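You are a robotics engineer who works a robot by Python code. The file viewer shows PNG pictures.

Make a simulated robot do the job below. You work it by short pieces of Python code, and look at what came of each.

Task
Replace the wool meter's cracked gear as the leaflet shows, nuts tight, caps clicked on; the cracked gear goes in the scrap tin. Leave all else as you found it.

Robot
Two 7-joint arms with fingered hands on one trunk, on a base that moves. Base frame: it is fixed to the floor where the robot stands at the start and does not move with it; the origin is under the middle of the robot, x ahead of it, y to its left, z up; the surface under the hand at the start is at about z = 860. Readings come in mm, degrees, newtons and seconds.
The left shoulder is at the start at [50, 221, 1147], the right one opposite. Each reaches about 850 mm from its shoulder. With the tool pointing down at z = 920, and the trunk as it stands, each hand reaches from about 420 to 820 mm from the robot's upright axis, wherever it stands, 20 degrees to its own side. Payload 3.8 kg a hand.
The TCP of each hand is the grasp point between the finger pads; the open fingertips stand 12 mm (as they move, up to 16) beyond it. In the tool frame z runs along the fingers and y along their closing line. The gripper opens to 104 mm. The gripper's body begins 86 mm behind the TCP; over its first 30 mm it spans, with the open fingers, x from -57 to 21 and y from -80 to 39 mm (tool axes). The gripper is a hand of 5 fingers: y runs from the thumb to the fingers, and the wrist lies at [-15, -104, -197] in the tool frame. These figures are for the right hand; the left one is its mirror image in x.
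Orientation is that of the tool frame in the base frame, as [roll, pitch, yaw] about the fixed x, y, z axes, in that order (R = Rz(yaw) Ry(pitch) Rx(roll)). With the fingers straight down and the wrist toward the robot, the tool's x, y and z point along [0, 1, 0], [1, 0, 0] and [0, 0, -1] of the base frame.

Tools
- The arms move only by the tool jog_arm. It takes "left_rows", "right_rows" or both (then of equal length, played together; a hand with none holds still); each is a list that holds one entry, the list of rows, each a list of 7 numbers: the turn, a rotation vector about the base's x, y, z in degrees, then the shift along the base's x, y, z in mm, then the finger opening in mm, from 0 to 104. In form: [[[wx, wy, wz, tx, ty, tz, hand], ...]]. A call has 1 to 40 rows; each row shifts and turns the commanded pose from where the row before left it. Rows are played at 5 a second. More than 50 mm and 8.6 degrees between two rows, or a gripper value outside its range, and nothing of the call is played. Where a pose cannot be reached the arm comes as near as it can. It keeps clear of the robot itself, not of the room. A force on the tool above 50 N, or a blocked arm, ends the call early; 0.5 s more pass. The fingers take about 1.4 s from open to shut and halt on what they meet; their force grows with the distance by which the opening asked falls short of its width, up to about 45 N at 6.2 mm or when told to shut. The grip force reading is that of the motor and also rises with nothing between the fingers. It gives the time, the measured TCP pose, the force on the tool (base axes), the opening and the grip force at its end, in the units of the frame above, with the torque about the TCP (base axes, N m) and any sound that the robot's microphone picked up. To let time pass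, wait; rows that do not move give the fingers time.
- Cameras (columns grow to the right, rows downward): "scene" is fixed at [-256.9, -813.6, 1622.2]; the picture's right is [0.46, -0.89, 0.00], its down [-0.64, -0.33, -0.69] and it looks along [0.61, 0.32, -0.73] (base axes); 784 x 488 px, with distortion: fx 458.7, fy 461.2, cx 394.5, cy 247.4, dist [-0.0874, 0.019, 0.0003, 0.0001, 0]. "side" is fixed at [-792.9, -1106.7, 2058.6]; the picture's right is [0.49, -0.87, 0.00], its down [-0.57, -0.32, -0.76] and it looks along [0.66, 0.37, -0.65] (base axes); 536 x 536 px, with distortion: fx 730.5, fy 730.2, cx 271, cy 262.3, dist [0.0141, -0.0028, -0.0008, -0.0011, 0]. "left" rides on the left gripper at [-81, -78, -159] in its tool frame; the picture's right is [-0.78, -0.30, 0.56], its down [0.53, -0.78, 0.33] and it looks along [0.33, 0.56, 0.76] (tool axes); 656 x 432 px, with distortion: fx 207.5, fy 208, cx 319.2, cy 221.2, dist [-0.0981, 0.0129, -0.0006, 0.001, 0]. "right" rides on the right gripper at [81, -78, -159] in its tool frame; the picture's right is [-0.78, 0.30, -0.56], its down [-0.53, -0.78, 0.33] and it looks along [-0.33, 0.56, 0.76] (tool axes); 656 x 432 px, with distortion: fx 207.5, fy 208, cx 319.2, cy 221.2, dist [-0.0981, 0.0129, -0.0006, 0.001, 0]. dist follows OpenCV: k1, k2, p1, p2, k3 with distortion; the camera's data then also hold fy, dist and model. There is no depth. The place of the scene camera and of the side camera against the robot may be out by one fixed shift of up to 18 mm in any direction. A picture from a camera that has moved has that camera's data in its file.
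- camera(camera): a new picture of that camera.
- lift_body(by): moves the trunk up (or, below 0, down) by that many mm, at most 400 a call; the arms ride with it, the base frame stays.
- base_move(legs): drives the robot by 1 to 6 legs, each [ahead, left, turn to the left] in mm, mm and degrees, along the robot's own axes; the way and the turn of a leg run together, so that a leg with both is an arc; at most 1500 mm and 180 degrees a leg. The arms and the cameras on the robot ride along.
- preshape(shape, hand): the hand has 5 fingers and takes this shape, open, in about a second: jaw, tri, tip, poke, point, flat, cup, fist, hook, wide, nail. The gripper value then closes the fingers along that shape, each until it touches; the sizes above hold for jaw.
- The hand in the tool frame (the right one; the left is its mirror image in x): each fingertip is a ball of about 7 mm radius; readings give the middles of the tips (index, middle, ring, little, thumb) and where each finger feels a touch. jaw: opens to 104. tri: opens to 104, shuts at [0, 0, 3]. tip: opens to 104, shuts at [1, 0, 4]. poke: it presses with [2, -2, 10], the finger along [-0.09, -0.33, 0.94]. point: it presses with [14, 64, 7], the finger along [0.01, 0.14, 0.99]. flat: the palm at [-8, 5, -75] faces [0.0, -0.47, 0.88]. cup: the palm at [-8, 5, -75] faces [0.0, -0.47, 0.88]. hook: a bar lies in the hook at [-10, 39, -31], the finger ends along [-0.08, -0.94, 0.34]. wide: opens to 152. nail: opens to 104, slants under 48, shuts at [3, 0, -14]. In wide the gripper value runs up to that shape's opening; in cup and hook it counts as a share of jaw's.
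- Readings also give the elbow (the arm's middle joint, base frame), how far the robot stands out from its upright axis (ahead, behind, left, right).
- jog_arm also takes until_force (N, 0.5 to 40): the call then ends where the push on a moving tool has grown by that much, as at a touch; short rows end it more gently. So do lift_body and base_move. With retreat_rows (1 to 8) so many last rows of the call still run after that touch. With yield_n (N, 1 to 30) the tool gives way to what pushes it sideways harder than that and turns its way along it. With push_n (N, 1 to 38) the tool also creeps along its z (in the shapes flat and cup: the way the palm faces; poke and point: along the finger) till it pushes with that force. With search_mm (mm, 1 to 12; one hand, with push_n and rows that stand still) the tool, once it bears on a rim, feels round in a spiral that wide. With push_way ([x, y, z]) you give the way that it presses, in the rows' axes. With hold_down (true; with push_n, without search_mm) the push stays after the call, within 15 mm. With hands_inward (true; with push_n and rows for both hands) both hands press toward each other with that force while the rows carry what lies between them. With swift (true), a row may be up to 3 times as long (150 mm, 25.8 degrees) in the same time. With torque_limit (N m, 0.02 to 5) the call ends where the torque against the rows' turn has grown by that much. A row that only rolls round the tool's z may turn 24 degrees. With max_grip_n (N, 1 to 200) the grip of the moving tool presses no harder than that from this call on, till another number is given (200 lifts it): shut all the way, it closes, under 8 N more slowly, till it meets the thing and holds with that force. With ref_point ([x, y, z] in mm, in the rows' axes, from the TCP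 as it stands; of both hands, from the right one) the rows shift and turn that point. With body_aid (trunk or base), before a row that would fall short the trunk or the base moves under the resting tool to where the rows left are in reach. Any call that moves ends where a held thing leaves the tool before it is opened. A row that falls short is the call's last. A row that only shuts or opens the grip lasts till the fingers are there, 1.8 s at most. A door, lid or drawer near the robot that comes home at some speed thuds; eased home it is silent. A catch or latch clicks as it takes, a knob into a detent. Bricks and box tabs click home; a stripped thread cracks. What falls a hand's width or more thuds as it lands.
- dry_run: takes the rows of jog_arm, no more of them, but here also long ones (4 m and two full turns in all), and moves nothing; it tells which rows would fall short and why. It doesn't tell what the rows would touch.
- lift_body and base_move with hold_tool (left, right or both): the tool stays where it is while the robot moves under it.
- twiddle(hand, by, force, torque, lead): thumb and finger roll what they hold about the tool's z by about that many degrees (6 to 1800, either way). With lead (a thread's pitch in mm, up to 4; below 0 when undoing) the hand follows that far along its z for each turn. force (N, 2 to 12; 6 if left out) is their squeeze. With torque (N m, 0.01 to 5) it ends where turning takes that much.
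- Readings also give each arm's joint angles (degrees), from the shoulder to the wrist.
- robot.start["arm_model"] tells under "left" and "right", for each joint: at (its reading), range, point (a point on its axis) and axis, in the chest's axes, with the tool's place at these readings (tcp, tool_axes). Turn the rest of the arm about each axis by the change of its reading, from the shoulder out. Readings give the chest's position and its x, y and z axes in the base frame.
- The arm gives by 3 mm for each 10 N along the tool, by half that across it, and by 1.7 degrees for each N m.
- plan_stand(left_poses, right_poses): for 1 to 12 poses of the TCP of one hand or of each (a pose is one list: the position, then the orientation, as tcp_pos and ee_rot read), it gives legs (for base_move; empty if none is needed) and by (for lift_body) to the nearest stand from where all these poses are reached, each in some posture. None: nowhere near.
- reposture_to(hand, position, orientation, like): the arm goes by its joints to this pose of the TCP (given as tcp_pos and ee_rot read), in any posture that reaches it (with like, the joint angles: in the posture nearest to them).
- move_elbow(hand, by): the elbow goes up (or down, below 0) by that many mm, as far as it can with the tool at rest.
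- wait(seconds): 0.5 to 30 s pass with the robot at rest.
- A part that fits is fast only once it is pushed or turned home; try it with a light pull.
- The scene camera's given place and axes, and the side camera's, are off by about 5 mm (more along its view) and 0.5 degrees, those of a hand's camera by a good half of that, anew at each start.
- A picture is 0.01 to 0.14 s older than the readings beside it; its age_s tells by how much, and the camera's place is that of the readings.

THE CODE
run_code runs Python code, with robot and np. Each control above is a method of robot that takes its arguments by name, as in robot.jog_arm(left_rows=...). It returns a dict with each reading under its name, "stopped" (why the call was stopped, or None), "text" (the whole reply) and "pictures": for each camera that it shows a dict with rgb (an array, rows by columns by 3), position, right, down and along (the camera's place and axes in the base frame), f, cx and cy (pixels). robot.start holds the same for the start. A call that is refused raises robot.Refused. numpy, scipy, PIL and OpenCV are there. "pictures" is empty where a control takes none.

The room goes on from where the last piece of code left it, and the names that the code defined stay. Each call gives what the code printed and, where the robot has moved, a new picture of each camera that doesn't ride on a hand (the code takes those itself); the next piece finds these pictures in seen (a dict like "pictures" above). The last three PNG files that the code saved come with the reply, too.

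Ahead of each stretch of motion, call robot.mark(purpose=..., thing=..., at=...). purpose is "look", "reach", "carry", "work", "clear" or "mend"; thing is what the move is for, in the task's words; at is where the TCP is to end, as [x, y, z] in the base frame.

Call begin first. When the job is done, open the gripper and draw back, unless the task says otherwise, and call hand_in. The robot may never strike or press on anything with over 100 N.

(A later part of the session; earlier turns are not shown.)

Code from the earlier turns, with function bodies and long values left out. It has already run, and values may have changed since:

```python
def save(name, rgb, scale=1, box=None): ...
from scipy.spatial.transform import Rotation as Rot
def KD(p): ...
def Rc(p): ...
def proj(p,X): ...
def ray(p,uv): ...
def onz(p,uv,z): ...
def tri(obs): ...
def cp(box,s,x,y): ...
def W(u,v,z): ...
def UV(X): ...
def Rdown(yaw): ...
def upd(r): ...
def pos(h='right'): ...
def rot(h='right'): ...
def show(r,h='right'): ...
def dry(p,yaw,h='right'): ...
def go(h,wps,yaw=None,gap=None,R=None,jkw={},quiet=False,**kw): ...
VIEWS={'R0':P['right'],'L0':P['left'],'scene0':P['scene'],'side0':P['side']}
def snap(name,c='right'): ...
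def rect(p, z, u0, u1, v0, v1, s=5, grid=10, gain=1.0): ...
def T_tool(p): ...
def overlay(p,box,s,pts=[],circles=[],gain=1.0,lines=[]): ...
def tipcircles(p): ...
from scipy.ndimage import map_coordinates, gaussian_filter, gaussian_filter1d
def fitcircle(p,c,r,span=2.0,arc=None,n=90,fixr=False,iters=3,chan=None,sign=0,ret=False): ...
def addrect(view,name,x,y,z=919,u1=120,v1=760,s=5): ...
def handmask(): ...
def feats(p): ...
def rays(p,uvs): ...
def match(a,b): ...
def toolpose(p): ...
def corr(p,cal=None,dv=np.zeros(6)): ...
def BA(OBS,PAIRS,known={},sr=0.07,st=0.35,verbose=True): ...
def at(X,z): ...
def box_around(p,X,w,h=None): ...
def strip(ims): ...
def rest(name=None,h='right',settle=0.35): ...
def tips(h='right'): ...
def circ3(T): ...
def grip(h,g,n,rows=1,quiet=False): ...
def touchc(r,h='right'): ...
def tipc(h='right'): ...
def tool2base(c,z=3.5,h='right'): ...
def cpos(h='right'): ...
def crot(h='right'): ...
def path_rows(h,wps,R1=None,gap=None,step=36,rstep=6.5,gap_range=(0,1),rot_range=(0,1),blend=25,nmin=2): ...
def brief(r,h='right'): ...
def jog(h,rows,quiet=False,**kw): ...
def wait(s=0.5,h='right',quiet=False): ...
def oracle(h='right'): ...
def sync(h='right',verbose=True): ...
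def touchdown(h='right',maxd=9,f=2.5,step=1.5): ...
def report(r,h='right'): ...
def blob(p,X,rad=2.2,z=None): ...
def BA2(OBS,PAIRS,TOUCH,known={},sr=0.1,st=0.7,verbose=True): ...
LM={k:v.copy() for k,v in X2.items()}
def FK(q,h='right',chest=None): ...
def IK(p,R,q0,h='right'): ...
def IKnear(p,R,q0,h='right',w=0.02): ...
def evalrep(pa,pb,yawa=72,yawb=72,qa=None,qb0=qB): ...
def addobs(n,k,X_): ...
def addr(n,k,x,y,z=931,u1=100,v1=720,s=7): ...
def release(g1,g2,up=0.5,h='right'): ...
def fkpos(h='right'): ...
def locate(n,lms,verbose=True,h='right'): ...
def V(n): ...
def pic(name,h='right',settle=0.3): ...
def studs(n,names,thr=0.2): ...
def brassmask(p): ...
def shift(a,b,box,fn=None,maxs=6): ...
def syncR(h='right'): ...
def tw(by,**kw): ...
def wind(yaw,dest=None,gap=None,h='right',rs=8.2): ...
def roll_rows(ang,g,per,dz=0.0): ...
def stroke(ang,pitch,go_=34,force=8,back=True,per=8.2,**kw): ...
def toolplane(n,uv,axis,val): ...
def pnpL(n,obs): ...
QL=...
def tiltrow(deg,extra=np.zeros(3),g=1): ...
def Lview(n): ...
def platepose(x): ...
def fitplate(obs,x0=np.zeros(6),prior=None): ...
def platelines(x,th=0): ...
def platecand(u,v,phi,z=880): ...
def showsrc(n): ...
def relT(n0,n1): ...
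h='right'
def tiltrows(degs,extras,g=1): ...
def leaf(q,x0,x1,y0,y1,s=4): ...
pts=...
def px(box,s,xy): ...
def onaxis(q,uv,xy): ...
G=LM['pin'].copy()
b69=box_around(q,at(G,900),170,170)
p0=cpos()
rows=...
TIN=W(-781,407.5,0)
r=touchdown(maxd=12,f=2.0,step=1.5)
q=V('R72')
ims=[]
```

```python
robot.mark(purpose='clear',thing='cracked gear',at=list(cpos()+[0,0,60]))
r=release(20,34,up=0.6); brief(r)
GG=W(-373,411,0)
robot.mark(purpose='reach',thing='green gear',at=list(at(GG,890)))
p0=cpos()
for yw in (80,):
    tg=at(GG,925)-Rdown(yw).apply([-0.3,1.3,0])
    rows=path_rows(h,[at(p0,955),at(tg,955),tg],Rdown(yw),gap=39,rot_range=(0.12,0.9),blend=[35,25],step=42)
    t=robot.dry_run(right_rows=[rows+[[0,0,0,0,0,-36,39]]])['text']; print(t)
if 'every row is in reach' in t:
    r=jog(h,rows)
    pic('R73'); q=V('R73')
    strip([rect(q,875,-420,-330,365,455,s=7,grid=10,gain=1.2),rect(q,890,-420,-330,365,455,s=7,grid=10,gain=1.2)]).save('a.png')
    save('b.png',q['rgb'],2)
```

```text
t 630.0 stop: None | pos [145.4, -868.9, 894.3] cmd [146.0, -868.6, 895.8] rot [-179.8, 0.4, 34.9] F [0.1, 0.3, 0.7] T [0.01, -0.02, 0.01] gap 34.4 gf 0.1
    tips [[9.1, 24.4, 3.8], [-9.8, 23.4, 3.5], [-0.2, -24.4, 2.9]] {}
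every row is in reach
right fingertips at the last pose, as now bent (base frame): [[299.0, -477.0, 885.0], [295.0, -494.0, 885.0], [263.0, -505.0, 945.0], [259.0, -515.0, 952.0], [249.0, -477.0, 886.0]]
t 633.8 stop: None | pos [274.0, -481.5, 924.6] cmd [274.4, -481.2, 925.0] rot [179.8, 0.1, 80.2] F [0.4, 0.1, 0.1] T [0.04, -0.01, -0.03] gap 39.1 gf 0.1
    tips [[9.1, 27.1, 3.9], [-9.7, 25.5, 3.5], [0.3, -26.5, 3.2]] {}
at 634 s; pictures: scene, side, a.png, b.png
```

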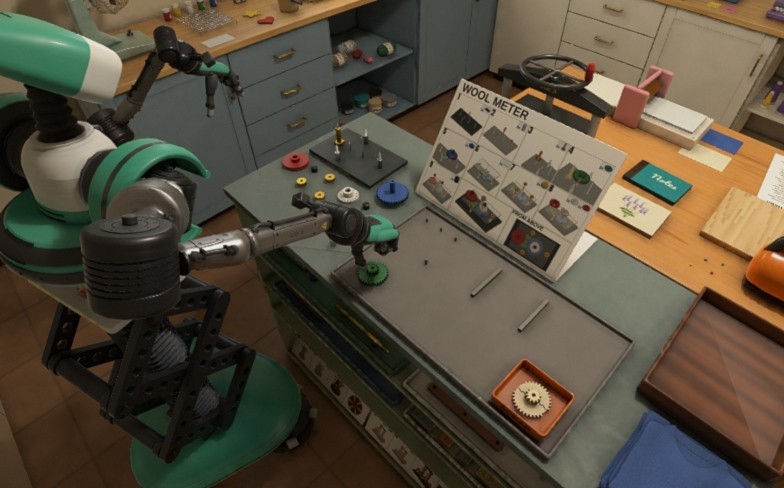

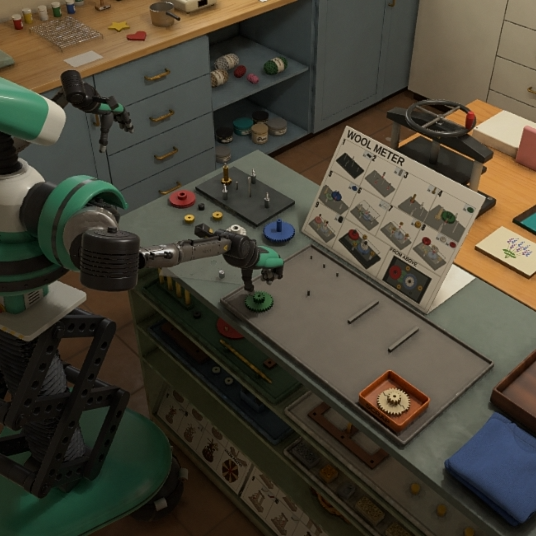

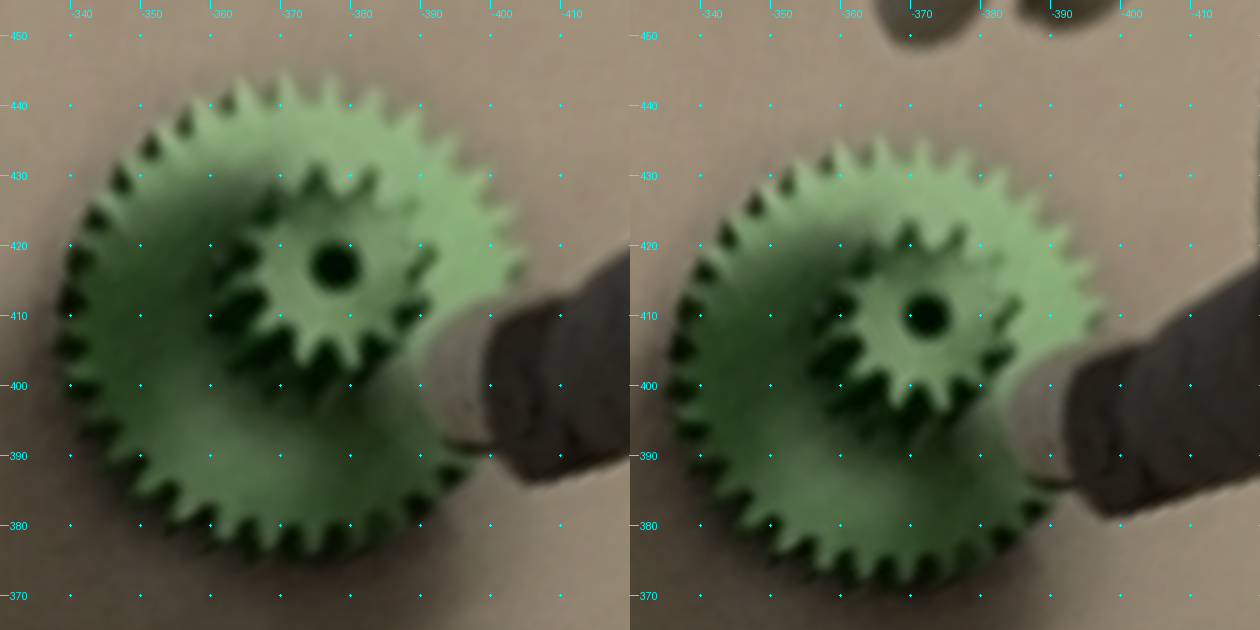

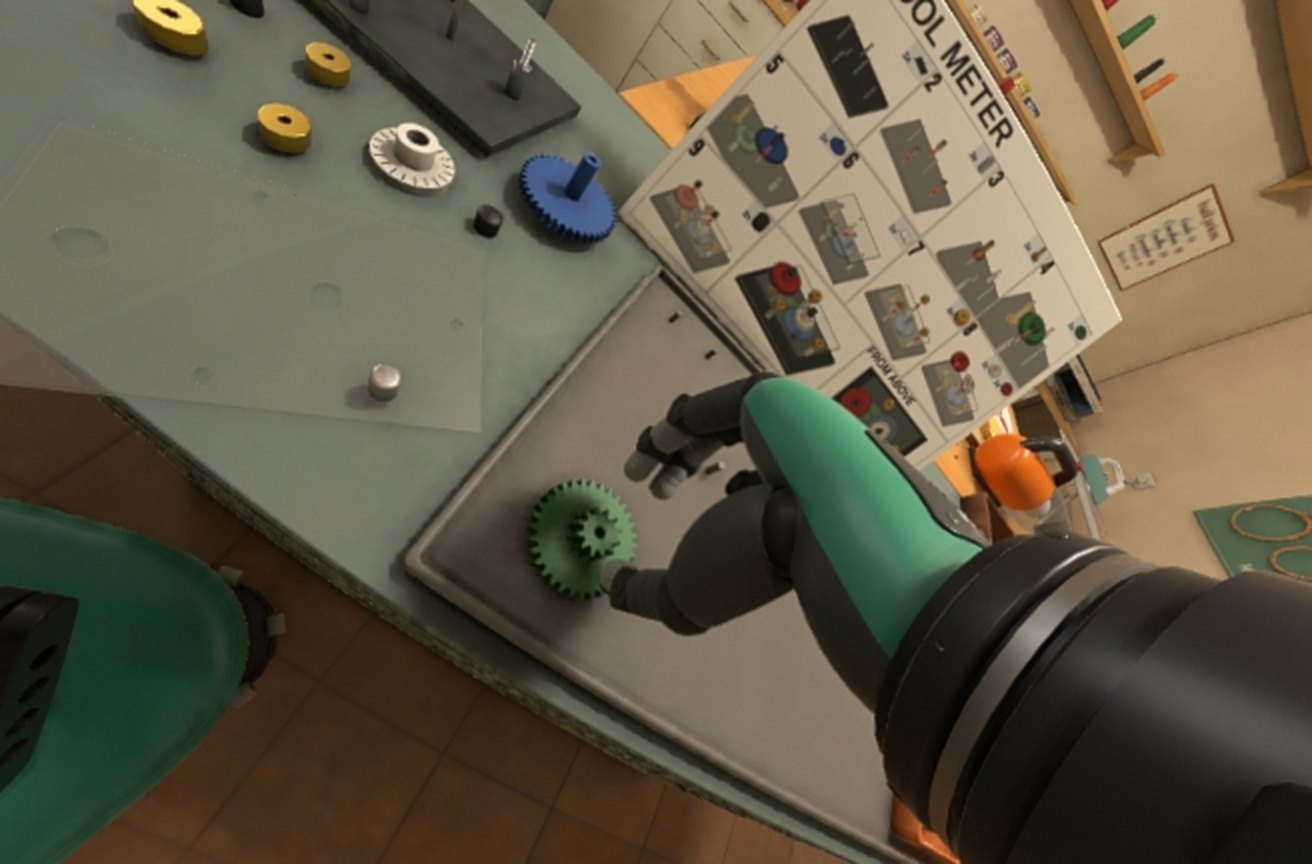

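```python
q=V('R73')
cb=fitcircle(q,W(-372.5,410,889.5),3.3,span=1.5); print('bore',cb,UV(cb[0]))
def ringprof(q,c,r,n=720,chan=(0,1,0)):
    an=np.linspace(0,2*np.pi,n,endpoint=False)
    X=np.array(c)+r*np.stack([np.cos(an),np.sin(an),0*an],1); uv=proj(q,X)
    img=np.asarray(q['rgb']).astype(float)@np.array(chan,float)
    return an,map_coordinates(img,[uv[:,1],uv[:,0]],order=3,mode='nearest')
def teethpts(c,N,ph,rt,rr,R=None):
    # outline of a gear with tooth tips at ph+k*360/N (deg, base frame)
    out=[]; p=360/N
    for k in range(N):
        for da,r in((-0.30,rr),(-0.08,rt),(0.08,rt),(0.30,rr)):
            a=np.radians(ph+(k+da)*p); d=np.array([r*np.cos(a),r*np.sin(a),0])
            out.append(np.array(c)+(R.apply(d) if R is not None else d))
    return np.array(out)
def gearlines(*a,**k):
    P=teethpts(*a,**k); return [(P[i],P[(i+1)%len(P)]) for i in range(len(P))]
def phase(q,c,r,N,arc=(0,360),chan=(0,1,0)):
    an,v=ringprof(q,c,r,chan=chan); d=(np.degrees(an)-arc[0])%360; L=arc[1]-arc[0]
    w=np.where(d<=L,np.sin(np.pi*np.clip(d/L,0,1))**0.5 if L<360 else 1,0)
    v=v-gaussian_filter1d(v,720/N*0.6,mode='wrap'); z=(w*v*np.exp(1j*N*an)).sum()/w.sum()
    return (np.degrees(np.angle(z))/N)%(360/N),abs(z)
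c0=cb[0]
for N in (31,32,33): print(N,phase(q,at(c0,875),32,N,(20,200)))
for N in (11,12,13): print(N,phase(q,at(c0,889.5),12.2,N,(90,250)))
ph,_=phase(q,at(c0,875),32,32,(20,200)); ph2,_=phase(q,at(c0,889.5),12.2,12,(90,250))
overlay(q,box_around(q,at(c0,880),80,80),12,lines=gearlines(at(c0,875),32,ph,34,29.5)+gearlines(at(c0,889.5),12,ph2,14,9.5),gain=1.3).save('a.png')
print(toolpose(VIEWS['R73'])[1],cpos(),VIEWS['R73']['fk'])
```

```text
bore (array([ 274.81, -481.03,  889.5 ]), np.float64(3.241718323696329), 1.0) [-372.56  410.01  889.5 ]
31 (np.float64(4.52481686259174), np.float64(10.821427624253069))
32 (np.float64(7.722636411614534), np.float64(12.455387109666622))
33 (np.float64(10.765158775076479), np.float64(7.392217459306341))
11 (np.float64(9.600768881412286), np.float64(17.36468401210895))
12 (np.float64(22.106757973453487), np.float64(15.840801420365159))
13 (np.float64(4.05452000523136), np.float64(10.453707850832098))
[ 274.   -481.31  923.56] [ 274.39 -481.23  925.  ] [ 275.5  -482.08  925.19]
at 634 s; pictures: a.png
```

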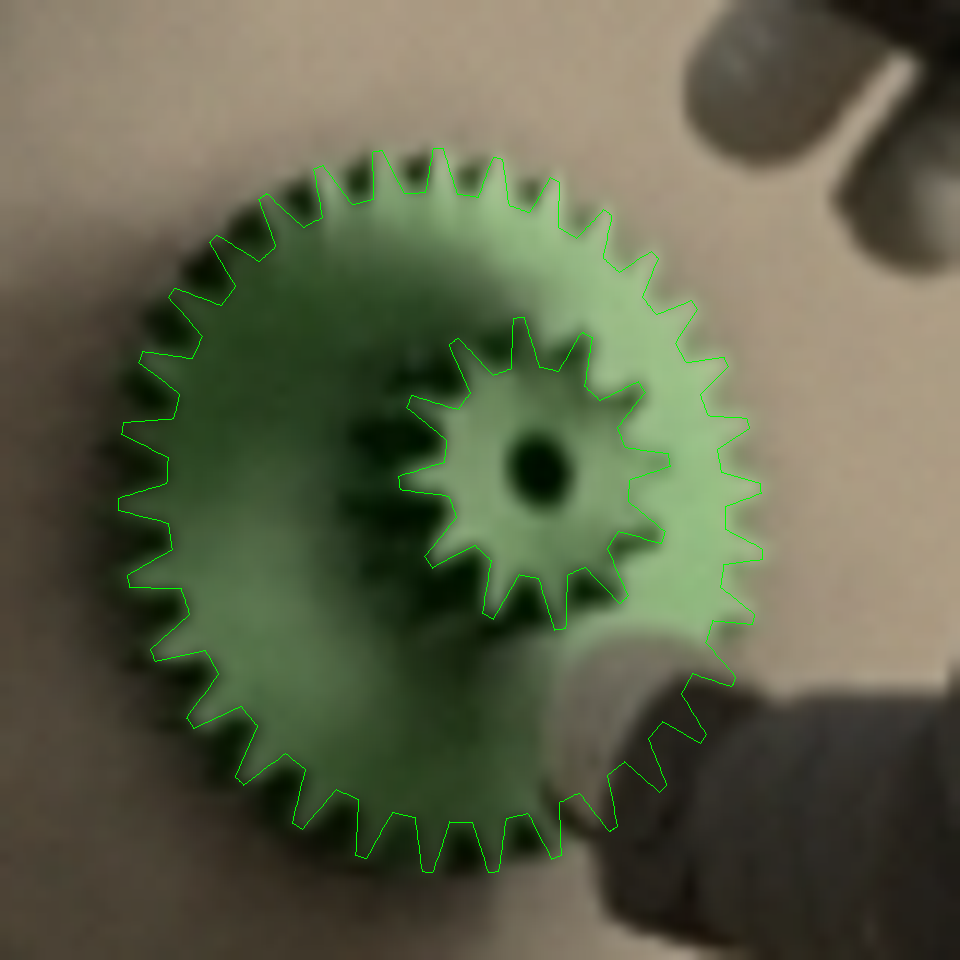

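```python
tg=cpos()+[-0.6,0.85,0]
r=go(h,[at(tg,910),at(tg,890.2)],step=14,blend=6)
r=grip(h,8,12); report(r)
pic('R74')
strip([overlay(VIEWS['R69'],(262,212,372,312),6,gain=1.5),overlay(VIEWS['R74'],(262,212,372,312),6,gain=1.5)]).save('a.png')
```

```text
t 635.0 stop: None | pos [273.8, -479.7, 889.7] cmd [273.8, -480.4, 890.2] rot [179.8, 0.1, 80.2] F [0.6, -0.7, 0.6] T [0.04, -0.02, -0.04] gap 39.1 gf 0.0
    tips [[9.1, 27.1, 3.9], [-9.7, 25.5, 3.5], [0.3, -26.5, 3.2]] {}
t 636.3 stop: None | pos [274.0, -480.0, 889.7] cmd [273.8, -480.4, 890.2] rot [179.8, 0.1, 80.2] F [-0.3, 0.9, -0.3] T [0.0, 0.02, 0.02] gap 15.6 gf 8.2
    tips [[7.3, 13.9, 3.5], [-8.8, 13.2, 3.8], [-0.7, -16.2, 2.8]] {'right_mean force': [0.05, 0.13, 0.39], 'right_touch': [[7.1, 10.1, 4.6], [-5.7, 9.0, 3.5], None, None, [0.6, -10.5, 3.6]]}
   touch centre [1.47 0.55] r 11.08 z 3.9 base [ 274.59 -479.02  886.7 ]
   tips centre [-0.15 -0.23] r 8.98 base [ 273.54 -480.49  886.7 ]
at 636 s; pictures: scene, side, a.png
```

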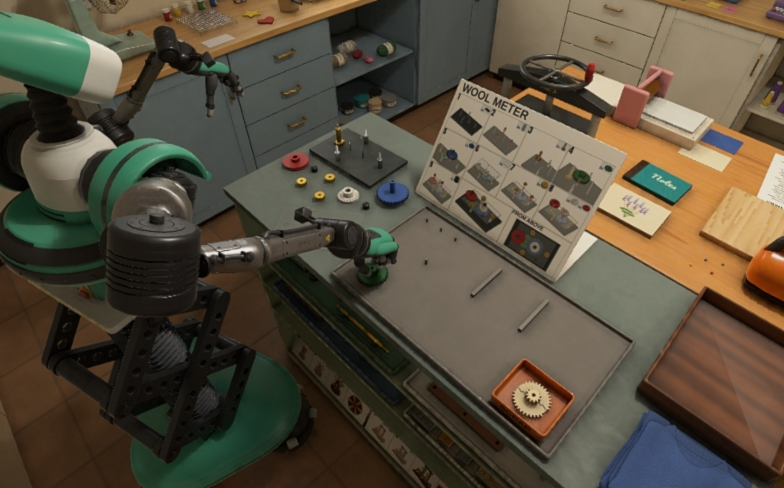

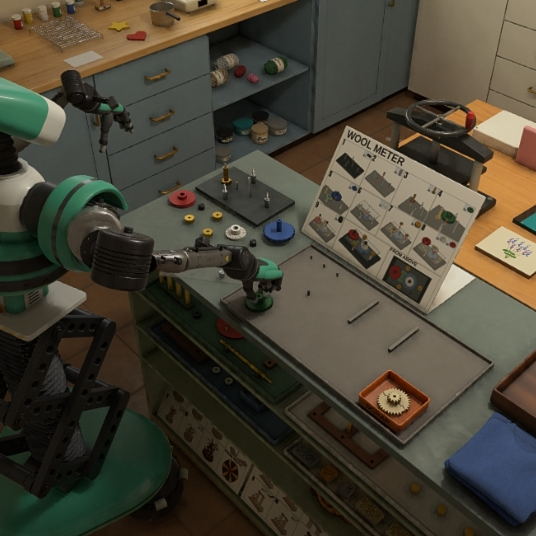

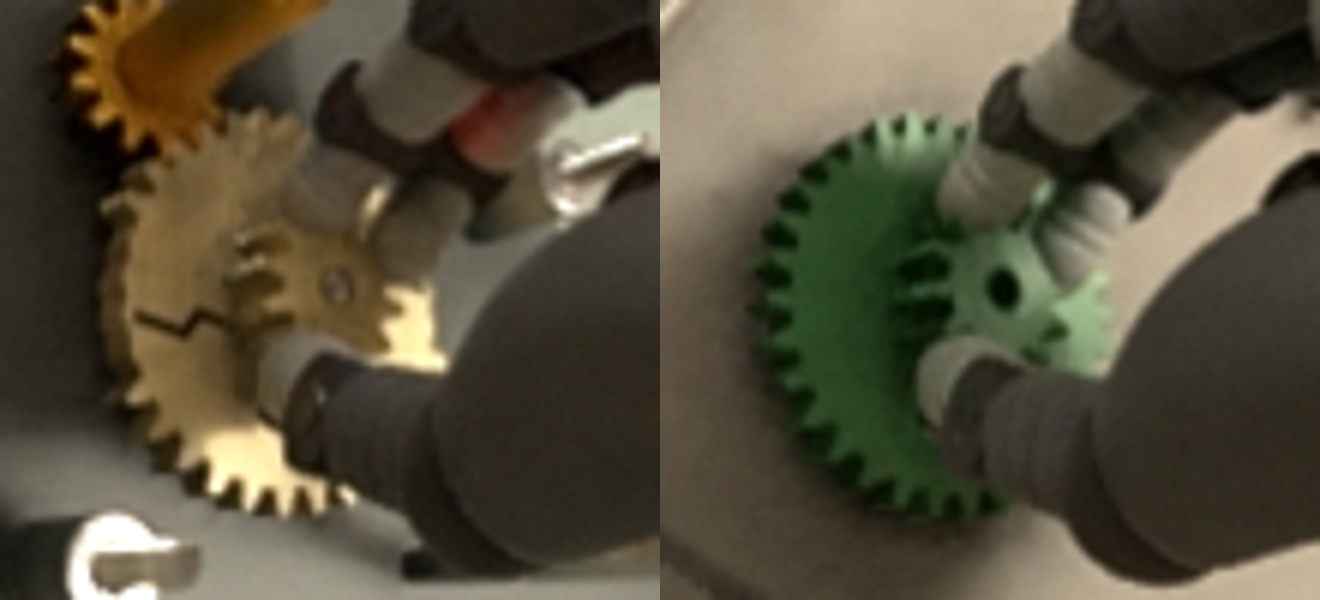

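```python
q70=V('R70'); b70=b69
tt=locate('R70',[(LM['pinR'],px(b69,6,(400,233))),(LM['pinD'],px(b69,6,(735,778))),(LM['nutNear'],px(b69,6,(264,774)))])
q70=V('R70'); q68=V('R68'); q62=V('R62b'); q64=V('R64')
PR=at(LM['pinR'],886)
for N in (12,13,14): print('brass',N,[np.round(phase(qq,PR,12.8,N,(60,250),chan=(1,1,0)),1) for qq in (q62,q68,q70)])
print('beige',[np.round(phase(qq,at(G,886),32,32,(-20,80),chan=(1,1,0)),1) for qq in (q62,q68,q64)],[np.round(phase(qq,at(G,886),32,32,(190,280),chan=(1,1,0)),1) for qq in (q62,q68,q64)])
pb,_=phase(q70,PR,12.8,13,(60,250),chan=(1,1,0)); pb68,_=phase(q68,PR,12.8,13,(60,250),chan=(1,1,0)); pg68,_=phase(q68,at(G,886),32,32,(-20,80),chan=(1,1,0))
dirn=np.degrees(np.arctan2(*(LM['pinR']-G)[[1,0]])); print(dirn)
print('mesh sum old',((pb68-dirn-180)/(360/13)+(pg68-dirn)/11.25)%1)
i1=overlay(q68,box_around(q68,at((G+PR)/2,886),70,70),10,lines=gearlines(PR,13,pb68,15,10.5)+gearlines(at(G,886),32,pg68,34,29.5),gain=1.4)
i2=overlay(q70,box_around(q70,PR,50,50),14,lines=gearlines(PR,13,pb,15,10.5),gain=1.6)
strip([i1,i2]).save('a.png')
```

```text
R70 true tcp [ 636.66 -201.84  930.48] cmd [ 638.75 -201.3   930.9 ] err [-2.09 -0.54 -0.42] res [[1.2, 0.0], [-1.1, -0.6], [-0.2, 0.5]]
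brass 12 [array([28. , 55.9]), array([24.5, 36.6]), array([25.1, 32.3])]
brass 13 [array([10.2, 59.2]), array([ 6.6, 35.8]), array([ 7.1, 30.7])]
brass 14 [array([21. , 33.3]), array([16.3, 19.9]), array([17. , 17.3])]
beige [array([10.4, 57.5]), array([11. , 58.8]), array([10.9, 67.4])] [array([10.2,  3.2]), array([ 9.8, 53.2]), array([ 9.7, 26.3])]
74.22851699496626
mesh sum old 0.44126282874999134
at 636 s; pictures: a.png
```

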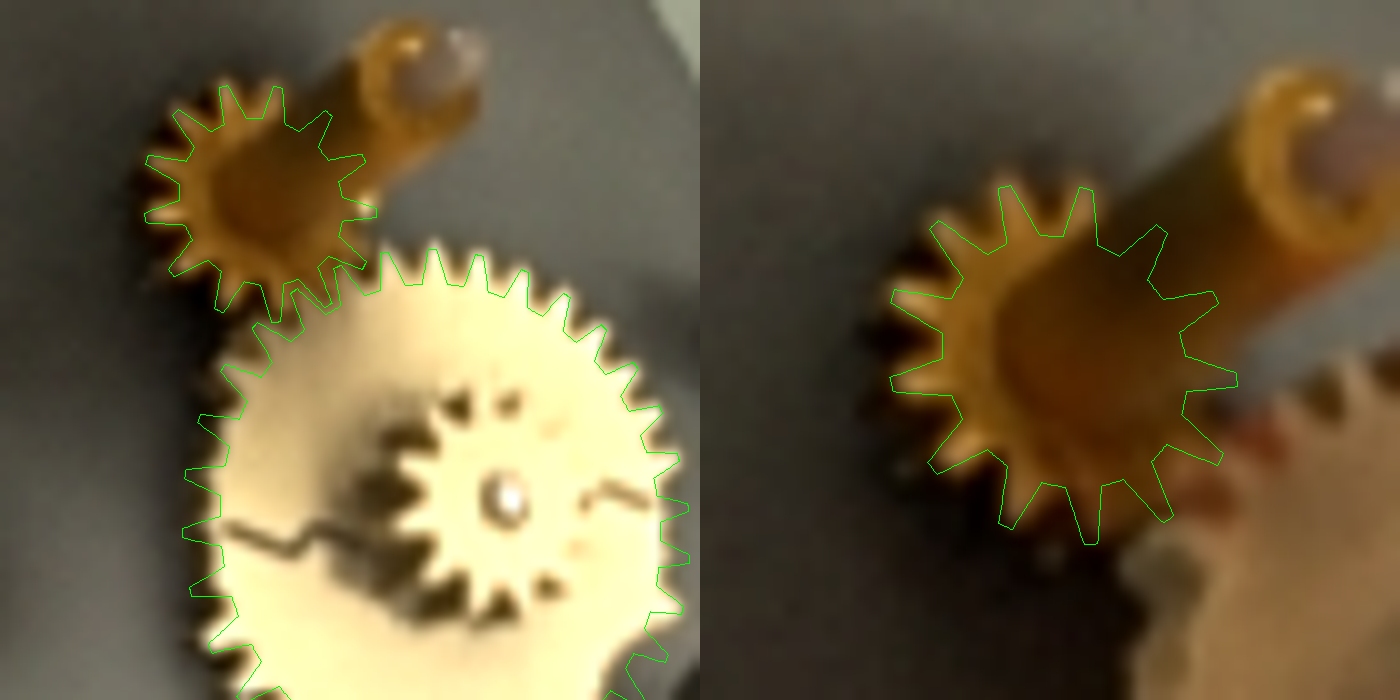

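```python
robot.mark(purpose='carry',thing='green gear',at=[638.75,-201.3,900])
p0=cpos(); tg=np.array([638.9,-201.3,931])
rows=path_rows(h,[at(p0,990),at(tg,990),at(tg,968)],Rdown(105.6),rot_range=(0.12,0.85),blend=[70,16],step=40)
t=robot.dry_run(right_rows=[rows])['text']; print(t)
P=np.cumsum(np.array(rows)[:,3:6],0)+p0
print(np.array([UV(x) for x in P]).round(0)[-8:])
if 'every row is in reach' in t:
    r=jog(h,rows); report(r)
    pic('R75'); pic('L75','left',0)
    q=V('R75'); overlay(q,b69,6,pts=pts,gain=1.4).save('a.png')
    ql=Lview('L75'); overlay(ql,box_around(ql,[635,-205,925],120,140),7,pts=pts,gain=1.4).save('b.png')
```

```text
every row is in reach
right fingertips at the last pose, as now bent (base frame): [[650.0, -190.0, 964.0], [654.0, -207.0, 965.0], [639.0, -227.0, 1028.0], [642.0, -238.0, 1034.0], [623.0, -206.0, 965.0]]
[[-94. 601. 990.]
 [-64. 621. 990.]
 [-39. 639. 990.]
 [-18. 653. 990.]
 [ -2. 664. 989.]
 [  6. 670. 979.]
 [  6. 670. 971.]
 [  6. 670. 968.]]
t 641.0 stop: None | pos [639.8, -200.3, 967.9] cmd [638.9, -201.3, 968.0] rot [179.9, 0.2, 105.7] F [-0.3, -0.2, 0.9] T [0.02, -0.01, -0.01] gap 16.9 gf 11.8
    tips [[8.0, 13.3, 3.0], [-8.8, 13.2, 3.8], [-1.0, -15.6, 2.1]] {'right_touch': [[5.5, 9.6, 2.8], [-7.1, 8.8, 3.5], None, None, [-0.2, -8.8, 2.1]]}
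   touch centre [-0.3   1.31] r 10.11 z 2.8 base [ 640.25 -201.23  964.5 ]
   tips centre [-0.32  0.04] r 8.65 base [ 639.02 -201.6   964.5 ]
at 641 s; pictures: scene, side, a.png, b.png
```

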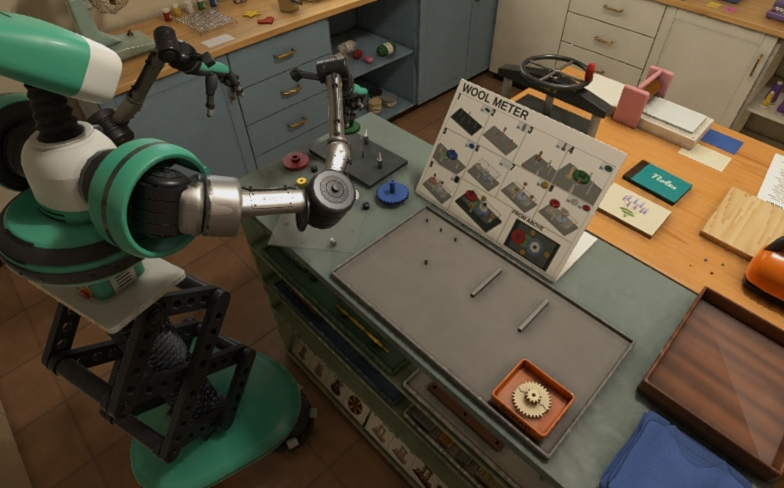

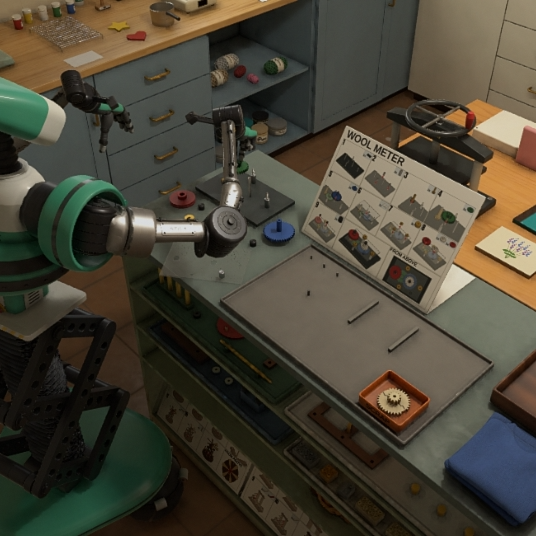

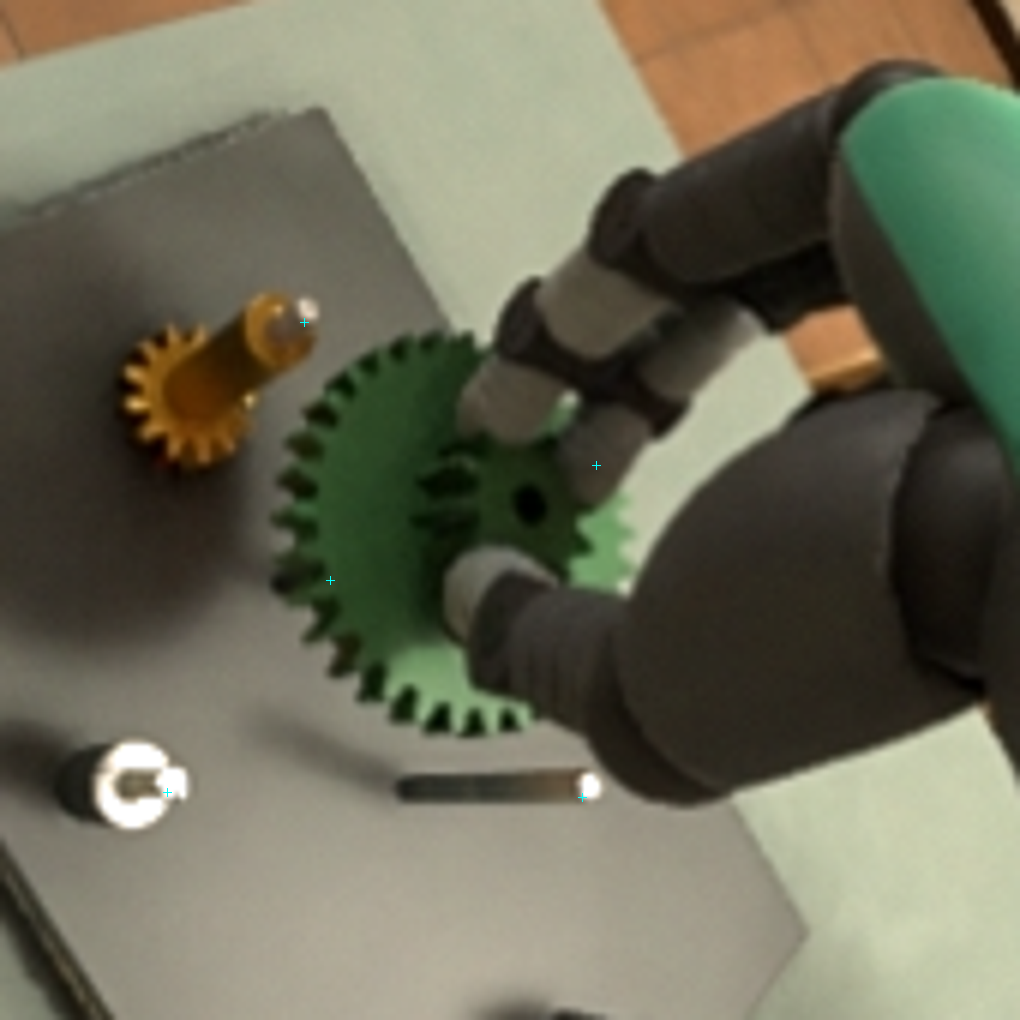

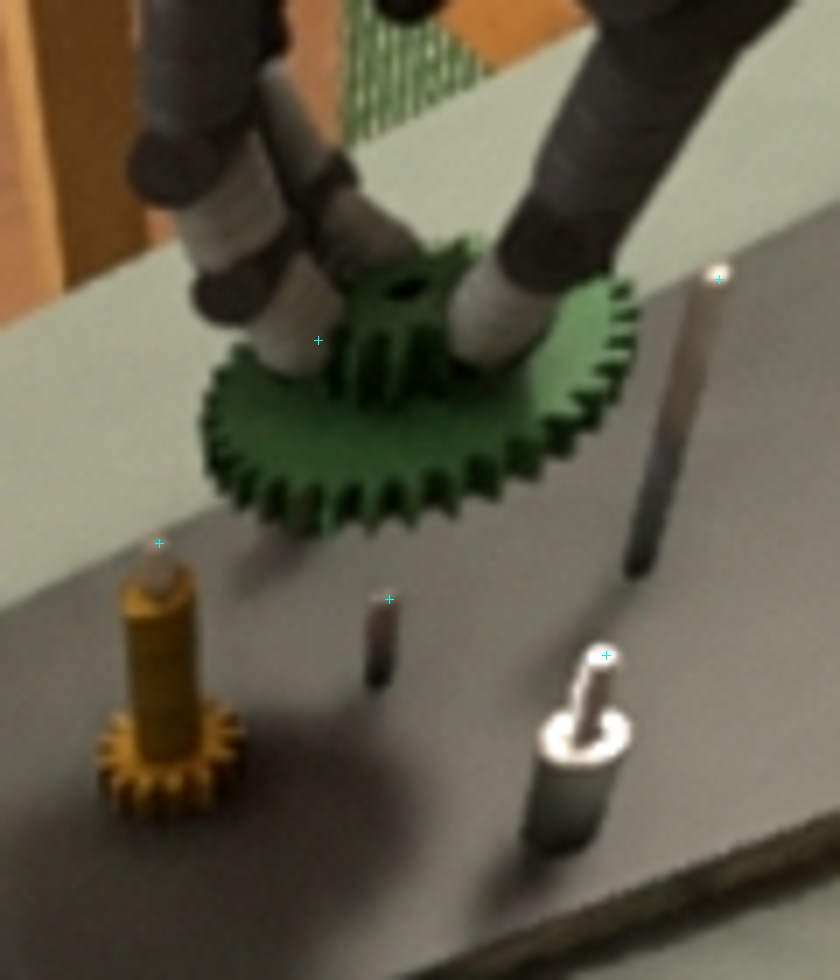

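```python
tt=locate('R75',[(LM['pinR'],px(b69,6,(305,311))),(LM['pinD'],px(b69,6,(588,786))),(LM['nutNear'],px(b69,6,(172,783)))])
q=V('R75'); bl=box_around(ql,[635,-205,925],120,140)
def darkblob(q,uv,rad=4,sign=-1,chan=(1,1,1)):
    img=np.asarray(q['rgb']).astype(float)@np.array(chan,float); u=np.array(uv,float)
    for it in range(6):
        g=np.arange(-rad,rad+0.01,0.25); X,Y=np.meshgrid(g,g); m=X**2+Y**2<=rad**2
        v=sign*map_coordinates(img,[Y+u[1],X+u[0]],order=3,mode='nearest')
        lo=np.median(v[m&(X**2+Y**2>(rad-1)**2)]); hi=v[m].max()
        w=np.clip(v-(lo+hi)/2,0,None)*m
        u=u+np.array([(w*X).sum(),(w*Y).sum()])/w.sum()
    return u
uR=darkblob(q,px(b69,6,(530,505)),5); uL=darkblob(ql,px(bl,7,(406,287)),3.5)
print(uR,uL,tri([(q,uR),(ql,uL)]))
# reference: cracked gear 31 above its seat
ql70=Lview('L70'); bl70=box_around(ql70,[635,-205,915],120,130)
uR70=darkblob(V('R70'),px(b69,6,(516,498)),5); uL70=darkblob(ql70,px(bl70,7,(399,392)),3.5)
print('ref',uR70,uL70,tri([(V('R70'),uR70),(ql70,uL70)]))
q69=V('R69'); print('on pin',onz(q69,px(b69,6,(516,500)),900.5))
def fitgear(views,c0,N,r,ph0,tilt0=(0,0),prior_t=3.0,extra=None,chan=(0,1,0)):
    """views: [(q,arcs)] ; maximise tooth contrast of the top face"""
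    from scipy.optimize import minimize
    imgs=[np.asarray(q['rgb']).astype(float)@np.array(chan,float) for q,_ in views]
    imgs=[np.log(i+8) for i in imgs]
    def score(x):
        R=Rot.from_rotvec(np.radians([x[3],x[4],0])); tot=0
        for (q,arcs),img in zip(views,imgs):
            ks=np.arange(N); a=x[5]+ks*360/N; a0=ph0+ks*360/N
            sel=np.zeros(N,bool)
            for A in arcs: sel|=((a0-A[0])%360)<=(A[1]-A[0])
            a=np.radians(a[sel])
            def smp(rr,da):
                d=np.stack([rr*np.cos(a+da),rr*np.sin(a+da),0*a],1); uv=proj(q,x[:3]+R.apply(d))
                return map_coordinates(img,[uv[:,1],uv[:,0]],order=1,mode='nearest')
            p=2*np.pi/N
            s=smp(r,0)-0.5*(smp(r,p/2)+smp(r,-p/2))
            s2=smp(r-3.6,p/2)-smp(r-1.2,p/2)
            tot+=s.sum()+s2.sum()*0.7
        return tot
    def f(x):
        c=-score(x)+0.5*((x[3]-tilt0[0])**2+(x[4]-tilt0[1])**2)/prior_t**2*0.2
        if extra: c+=extra(x)
        return c
    x0=np.r_[c0,tilt0,ph0]
    s=minimize(f,x0,method='Powell',options=dict(xtol=1e-3,ftol=1e-6))
    s=minimize(f,s.x,method='Nelder-Mead',options=dict(xatol=1e-3,fatol=1e-6,maxiter=3000,initial_simplex=s.x+np.vstack([np.zeros(6),np.eye(6)*0.4])))
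    return s.x,-s.fun
Xb,_=tri([(q,uR),(ql,uL)])
ph,_=phase(q,Xb-[0,0,14.5],32,32,(60,230)); print(ph)
x,sc_=fitgear([(q,[(50,260)]),(ql,[(40,230)])],Xb-[0,0,14.5],32,32,ph); print(x.round(2),sc_)
Rg=Rot.from_rotvec(np.radians([x[3],x[4],0]))
gl=gearlines(x[:3],32,x[5],34,29.5,R=Rg)
ci=[(x[:3]+Rg.apply([0,0,14.5]),3.2)]
strip([overlay(q,(270,220,350,310),9,lines=gl,circles=ci,gain=1.8),overlay(ql,box_around(ql,x[:3],80,90),9,lines=gl,circles=ci,gain=1.8)]).save('a.png')
```

```text
R75 true tcp [ 637.15 -201.02  967.36] cmd [ 638.9 -201.3  968. ] err [-1.75  0.28 -0.64] res [[0.3, 0.4], [-0.4, 0.2], [-0.2, -0.1]]
[319.91 259.67] [497.63  50.86] (array([ 639.32, -201.61,  969.74]), [[0.1, -0.6], [0.5, 0.1]])
ref [317.9  258.83] [495.46  77.7 ] (array([ 638.53, -200.7 ,  931.88]), [[0.2, -0.6], [0.4, 0.1]])
on pin [ 638.74 -200.95  900.5 ]
7.468134926051196
[ 638.19 -201.7   956.36   -2.46    0.53    5.74] 37.21204000189874
at 641 s; pictures: a.png
```

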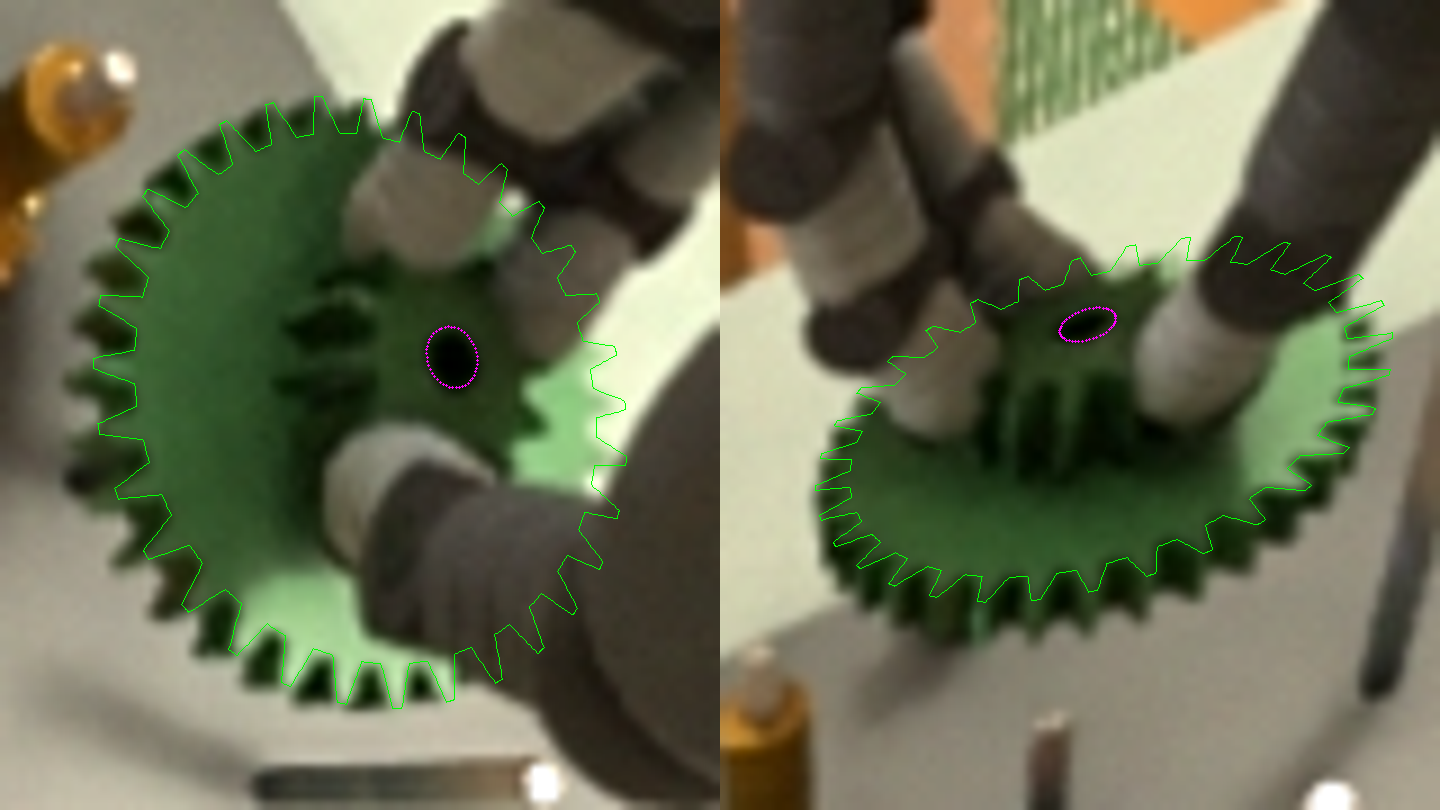

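```python
x75=x.copy()
ql69=Lview('L69'); ql68=Lview('L68')
arcsR=[(50,118),(190,260)]; arcsL=[(40,118),(190,230)]
for nm,qa,qb,z in(('68',V('R68'),ql68,886),('69',V('R69'),ql69,886),('70',V('R70'),ql70,917)):
    aR=[(95,118),(190,260),(10,50)] if nm!='70' else arcsR
    x,sc_=fitgear([(qa,aR),(qb,[(95,118),(190,260),(10,50)] if nm=='68' else arcsL)],at(G,z),32,32,10.6,chan=(1,1,0)); print(nm,x.round(2),round(sc_,1))
# green: variants
for aR,aL in (([(50,260)],[(40,230)]),([(70,250)],[(60,220)]),([(50,150)],[(40,230)]),([(50,260)],[(100,230)])):
    x,sc_=fitgear([(V('R75'),aR),(ql,aL)],x75[:3],32,32,x75[5]); print(x.round(2),round(sc_,1))
print(ql['cx']-QL['cx'],ql['cy']-QL['cy'],ql69['cx']-QL['cx'],ql69['cy']-QL['cy'],ql70['cx']-QL['cx'],ql70['cy']-QL['cy'])
q74=V('R74'); x,sc_=fitgear([(q74,[(25,235)])],[274.8,-481,875.6],32,32,7.7); print('74',x.round(2),sc_)
```

```text
68 [ 636.79 -200.52  888.79   -0.32   -2.6    11.24] 30.0
69 [ 638.45 -202.08  887.27   -3.79   -2.53   10.86] 19.0
70 [ 636.33 -199.89  916.74   -5.71    2.5     4.24] 16.8
[ 638.18 -201.73  956.31   -2.46    0.65    5.69] 36.8
[ 638.16 -201.71  956.21   -2.2     0.86    5.68] 35.1
[ 638.41 -201.48  956.71   -3.21   -0.24    6.04] 24.9
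[ 638.1  -201.8   956.78   -3.31   -0.24    5.54] 35.0
-0.6825255363308997 -0.22483089861319172 -0.5752920523484022 -0.08082821548532593 -0.6906027966322767 0.13571787318866768
74 [ 272.37 -478.43  880.24   -2.31    0.17    4.53] 20.101270963449963
at 641 s; pictures: none, as the robot has not moved
```

```python
r=go(h,[[638.9,-201.1,928]],yaw=110.6,step=14)
pic('R76'); pic('L76','left',0)
q=V('R76'); overlay(q,b69,6,pts=pts,gain=1.4).save('a.png')
ql=Lview('L76'); bl=box_around(ql,[635,-205,915],120,130); overlay(ql,bl,7,pts=pts,gain=1.4).save('b.png')
```

```text
t 642.5 stop: None | pos [638.7, -201.5, 928.2] cmd [638.9, -201.1, 928.0] rot [-179.9, 0.2, 110.7] F [0.7, -0.9, 0.0] T [0.0, -0.01, -0.02] gap 16.9 gf 12.1
    tips [[8.0, 13.3, 3.0], [-8.8, 13.2, 3.8], [-1.0, -15.6, 2.1]] {'right_touch': [[6.0, 10.1, 3.1], [-7.0, 9.1, 2.6], None, None, [-0.3, -9.4, 2.1]]}
at 642 s; pictures: scene, side, a.png, b.png
```

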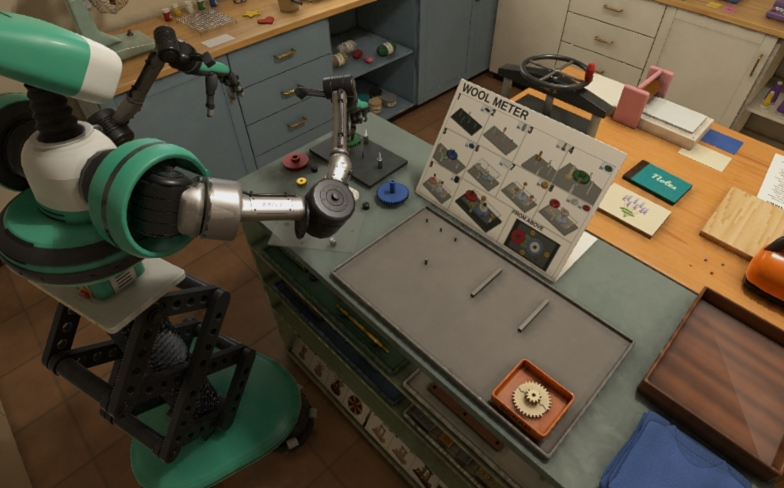

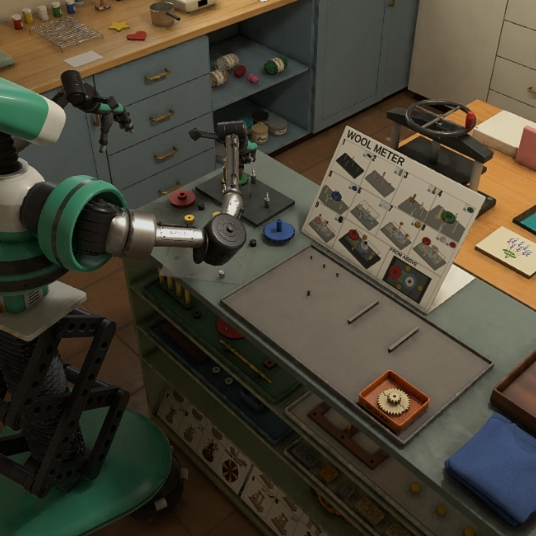

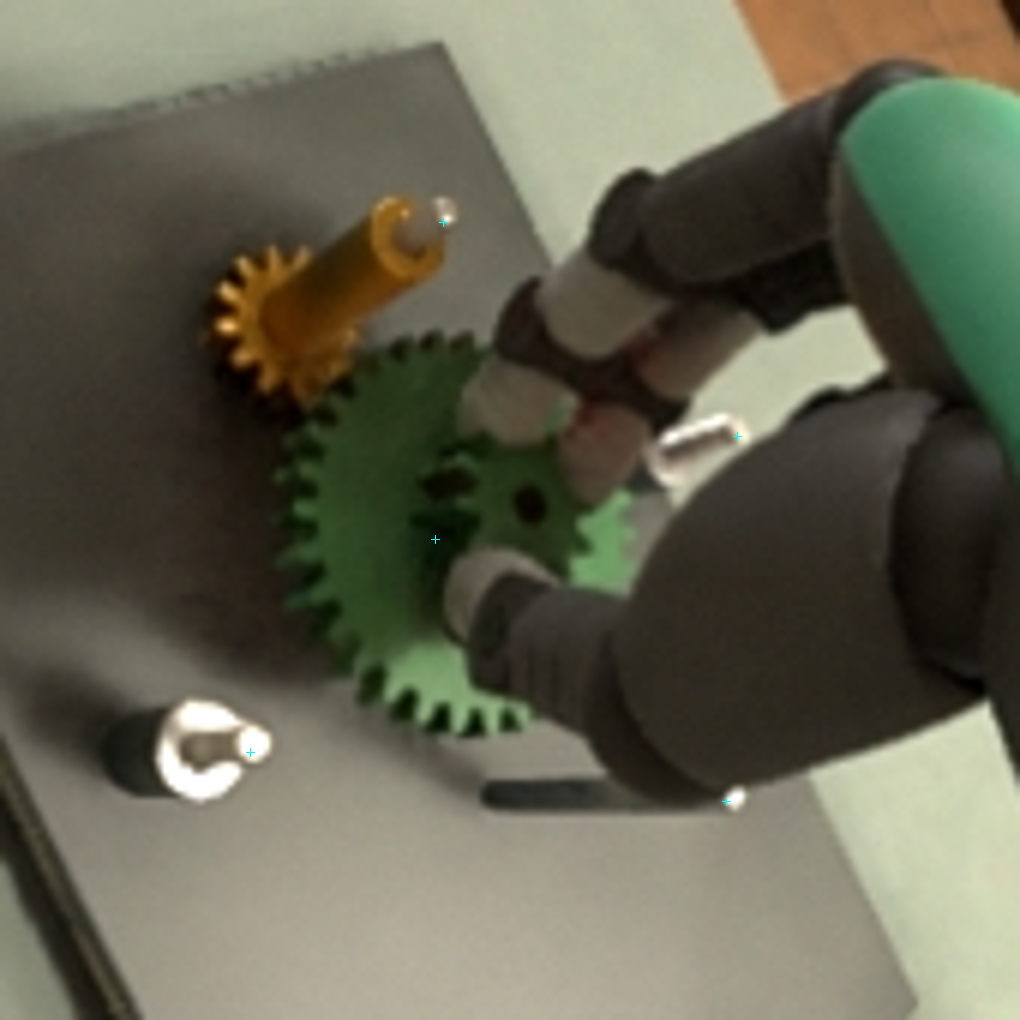

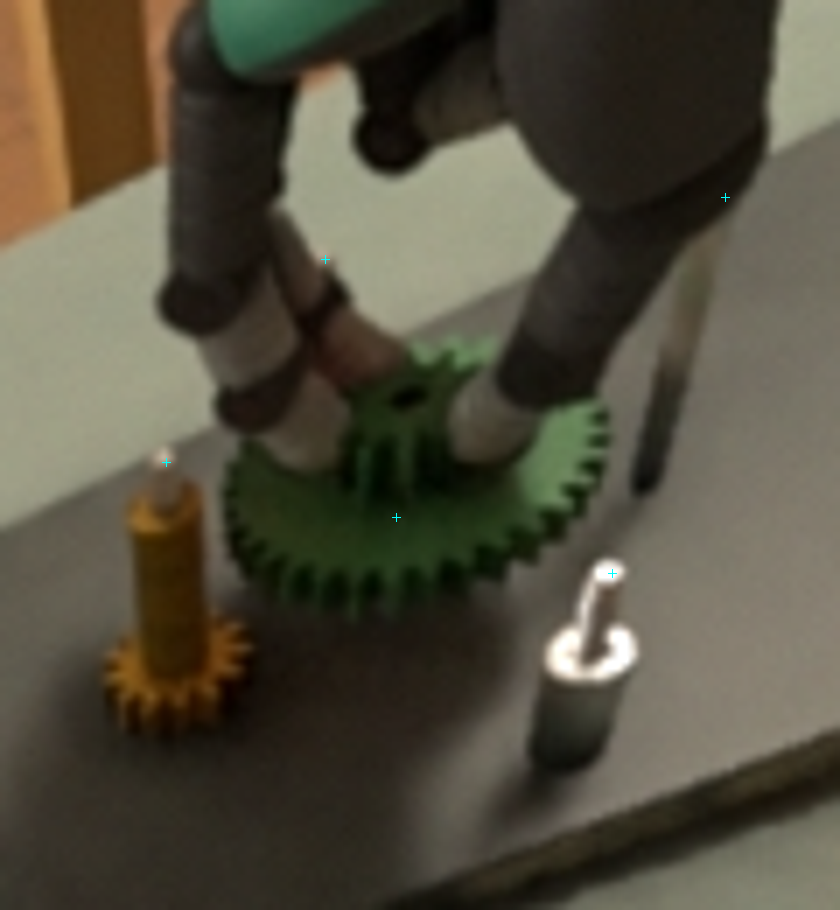

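```python
tt=locate('R76',[(LM['pinR'],px(b69,6,(443,212))),(LM['pinD'],px(b69,6,(735,797))),(LM['nutNear'],px(b69,6,(253,744))),(LM['nutFar'],px(b69,6,(730,428)))])
q=V('R76')
uR=darkblob(q,px(b69,6,(530,505)),5); uL=darkblob(ql,px(bl,7,(407,396)),3.5)
print(uR,uL,tri([(q,uR),(ql,uL)]))
for aR,aL in (([(55,265)],[(40,230)]),([(70,250)],[(60,220)])):
    x,sc_=fitgear([(q,aR),(ql,aL)],x75[:3]-[0,0,40],32,32,10.7); print(x.round(2),round(sc_,1))
Rg=Rot.from_rotvec(np.radians([x[3],x[4],0])); print('bottom',(x[:3]+Rg.apply([0,0,-10])).round(2))
print('brass',phase(q,PR,12.8,13,(60,250),chan=(1,1,0)),phase(V('R75'),PR,12.8,13,(60,300),chan=(1,1,0)))
print('pin in L75',onz(Lview('L75'),px(box_around(Lview('L75'),[635,-205,925],120,140),7,(384,600)),900.5))
gl=gearlines(x[:3],32,x[5],34,29.5,R=Rg); ci=[(x[:3]+Rg.apply([0,0,14.5]),3.2)]
strip([overlay(q,(270,220,350,310),9,lines=gl,circles=ci,gain=1.8),overlay(ql,box_around(ql,x[:3],80,90),9,lines=gl,circles=ci,gain=1.8)]).save('a.png')
```

```text
R76 true tcp [ 636.49 -201.83  926.36] cmd [ 638.9 -201.1  928. ] err [-2.41 -0.73 -1.64] res [[0.1, 0.4], [-1.0, -0.5], [-0.4, 0.0], [1.5, 0.2]]
[319.96 259.74] [496.81  78.3 ] (array([ 637.7 , -202.  ,  930.24]), [[0.3, -0.4], [0.3, 0.2]])
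[ 636.8  -202.24  917.02   -2.62   -0.35   11.  ] 36.5
[ 636.71 -202.28  917.08   -2.83   -0.19   10.83] 33.1
bottom [ 636.74 -202.77  907.09]
brass (np.float64(7.1683972391243875), np.float64(37.56433690725485)) (np.float64(7.635737818079608), np.float64(32.323317230193425))
pin in L75 [ 638.76 -201.04  900.5 ]
at 642 s; pictures: a.png
```

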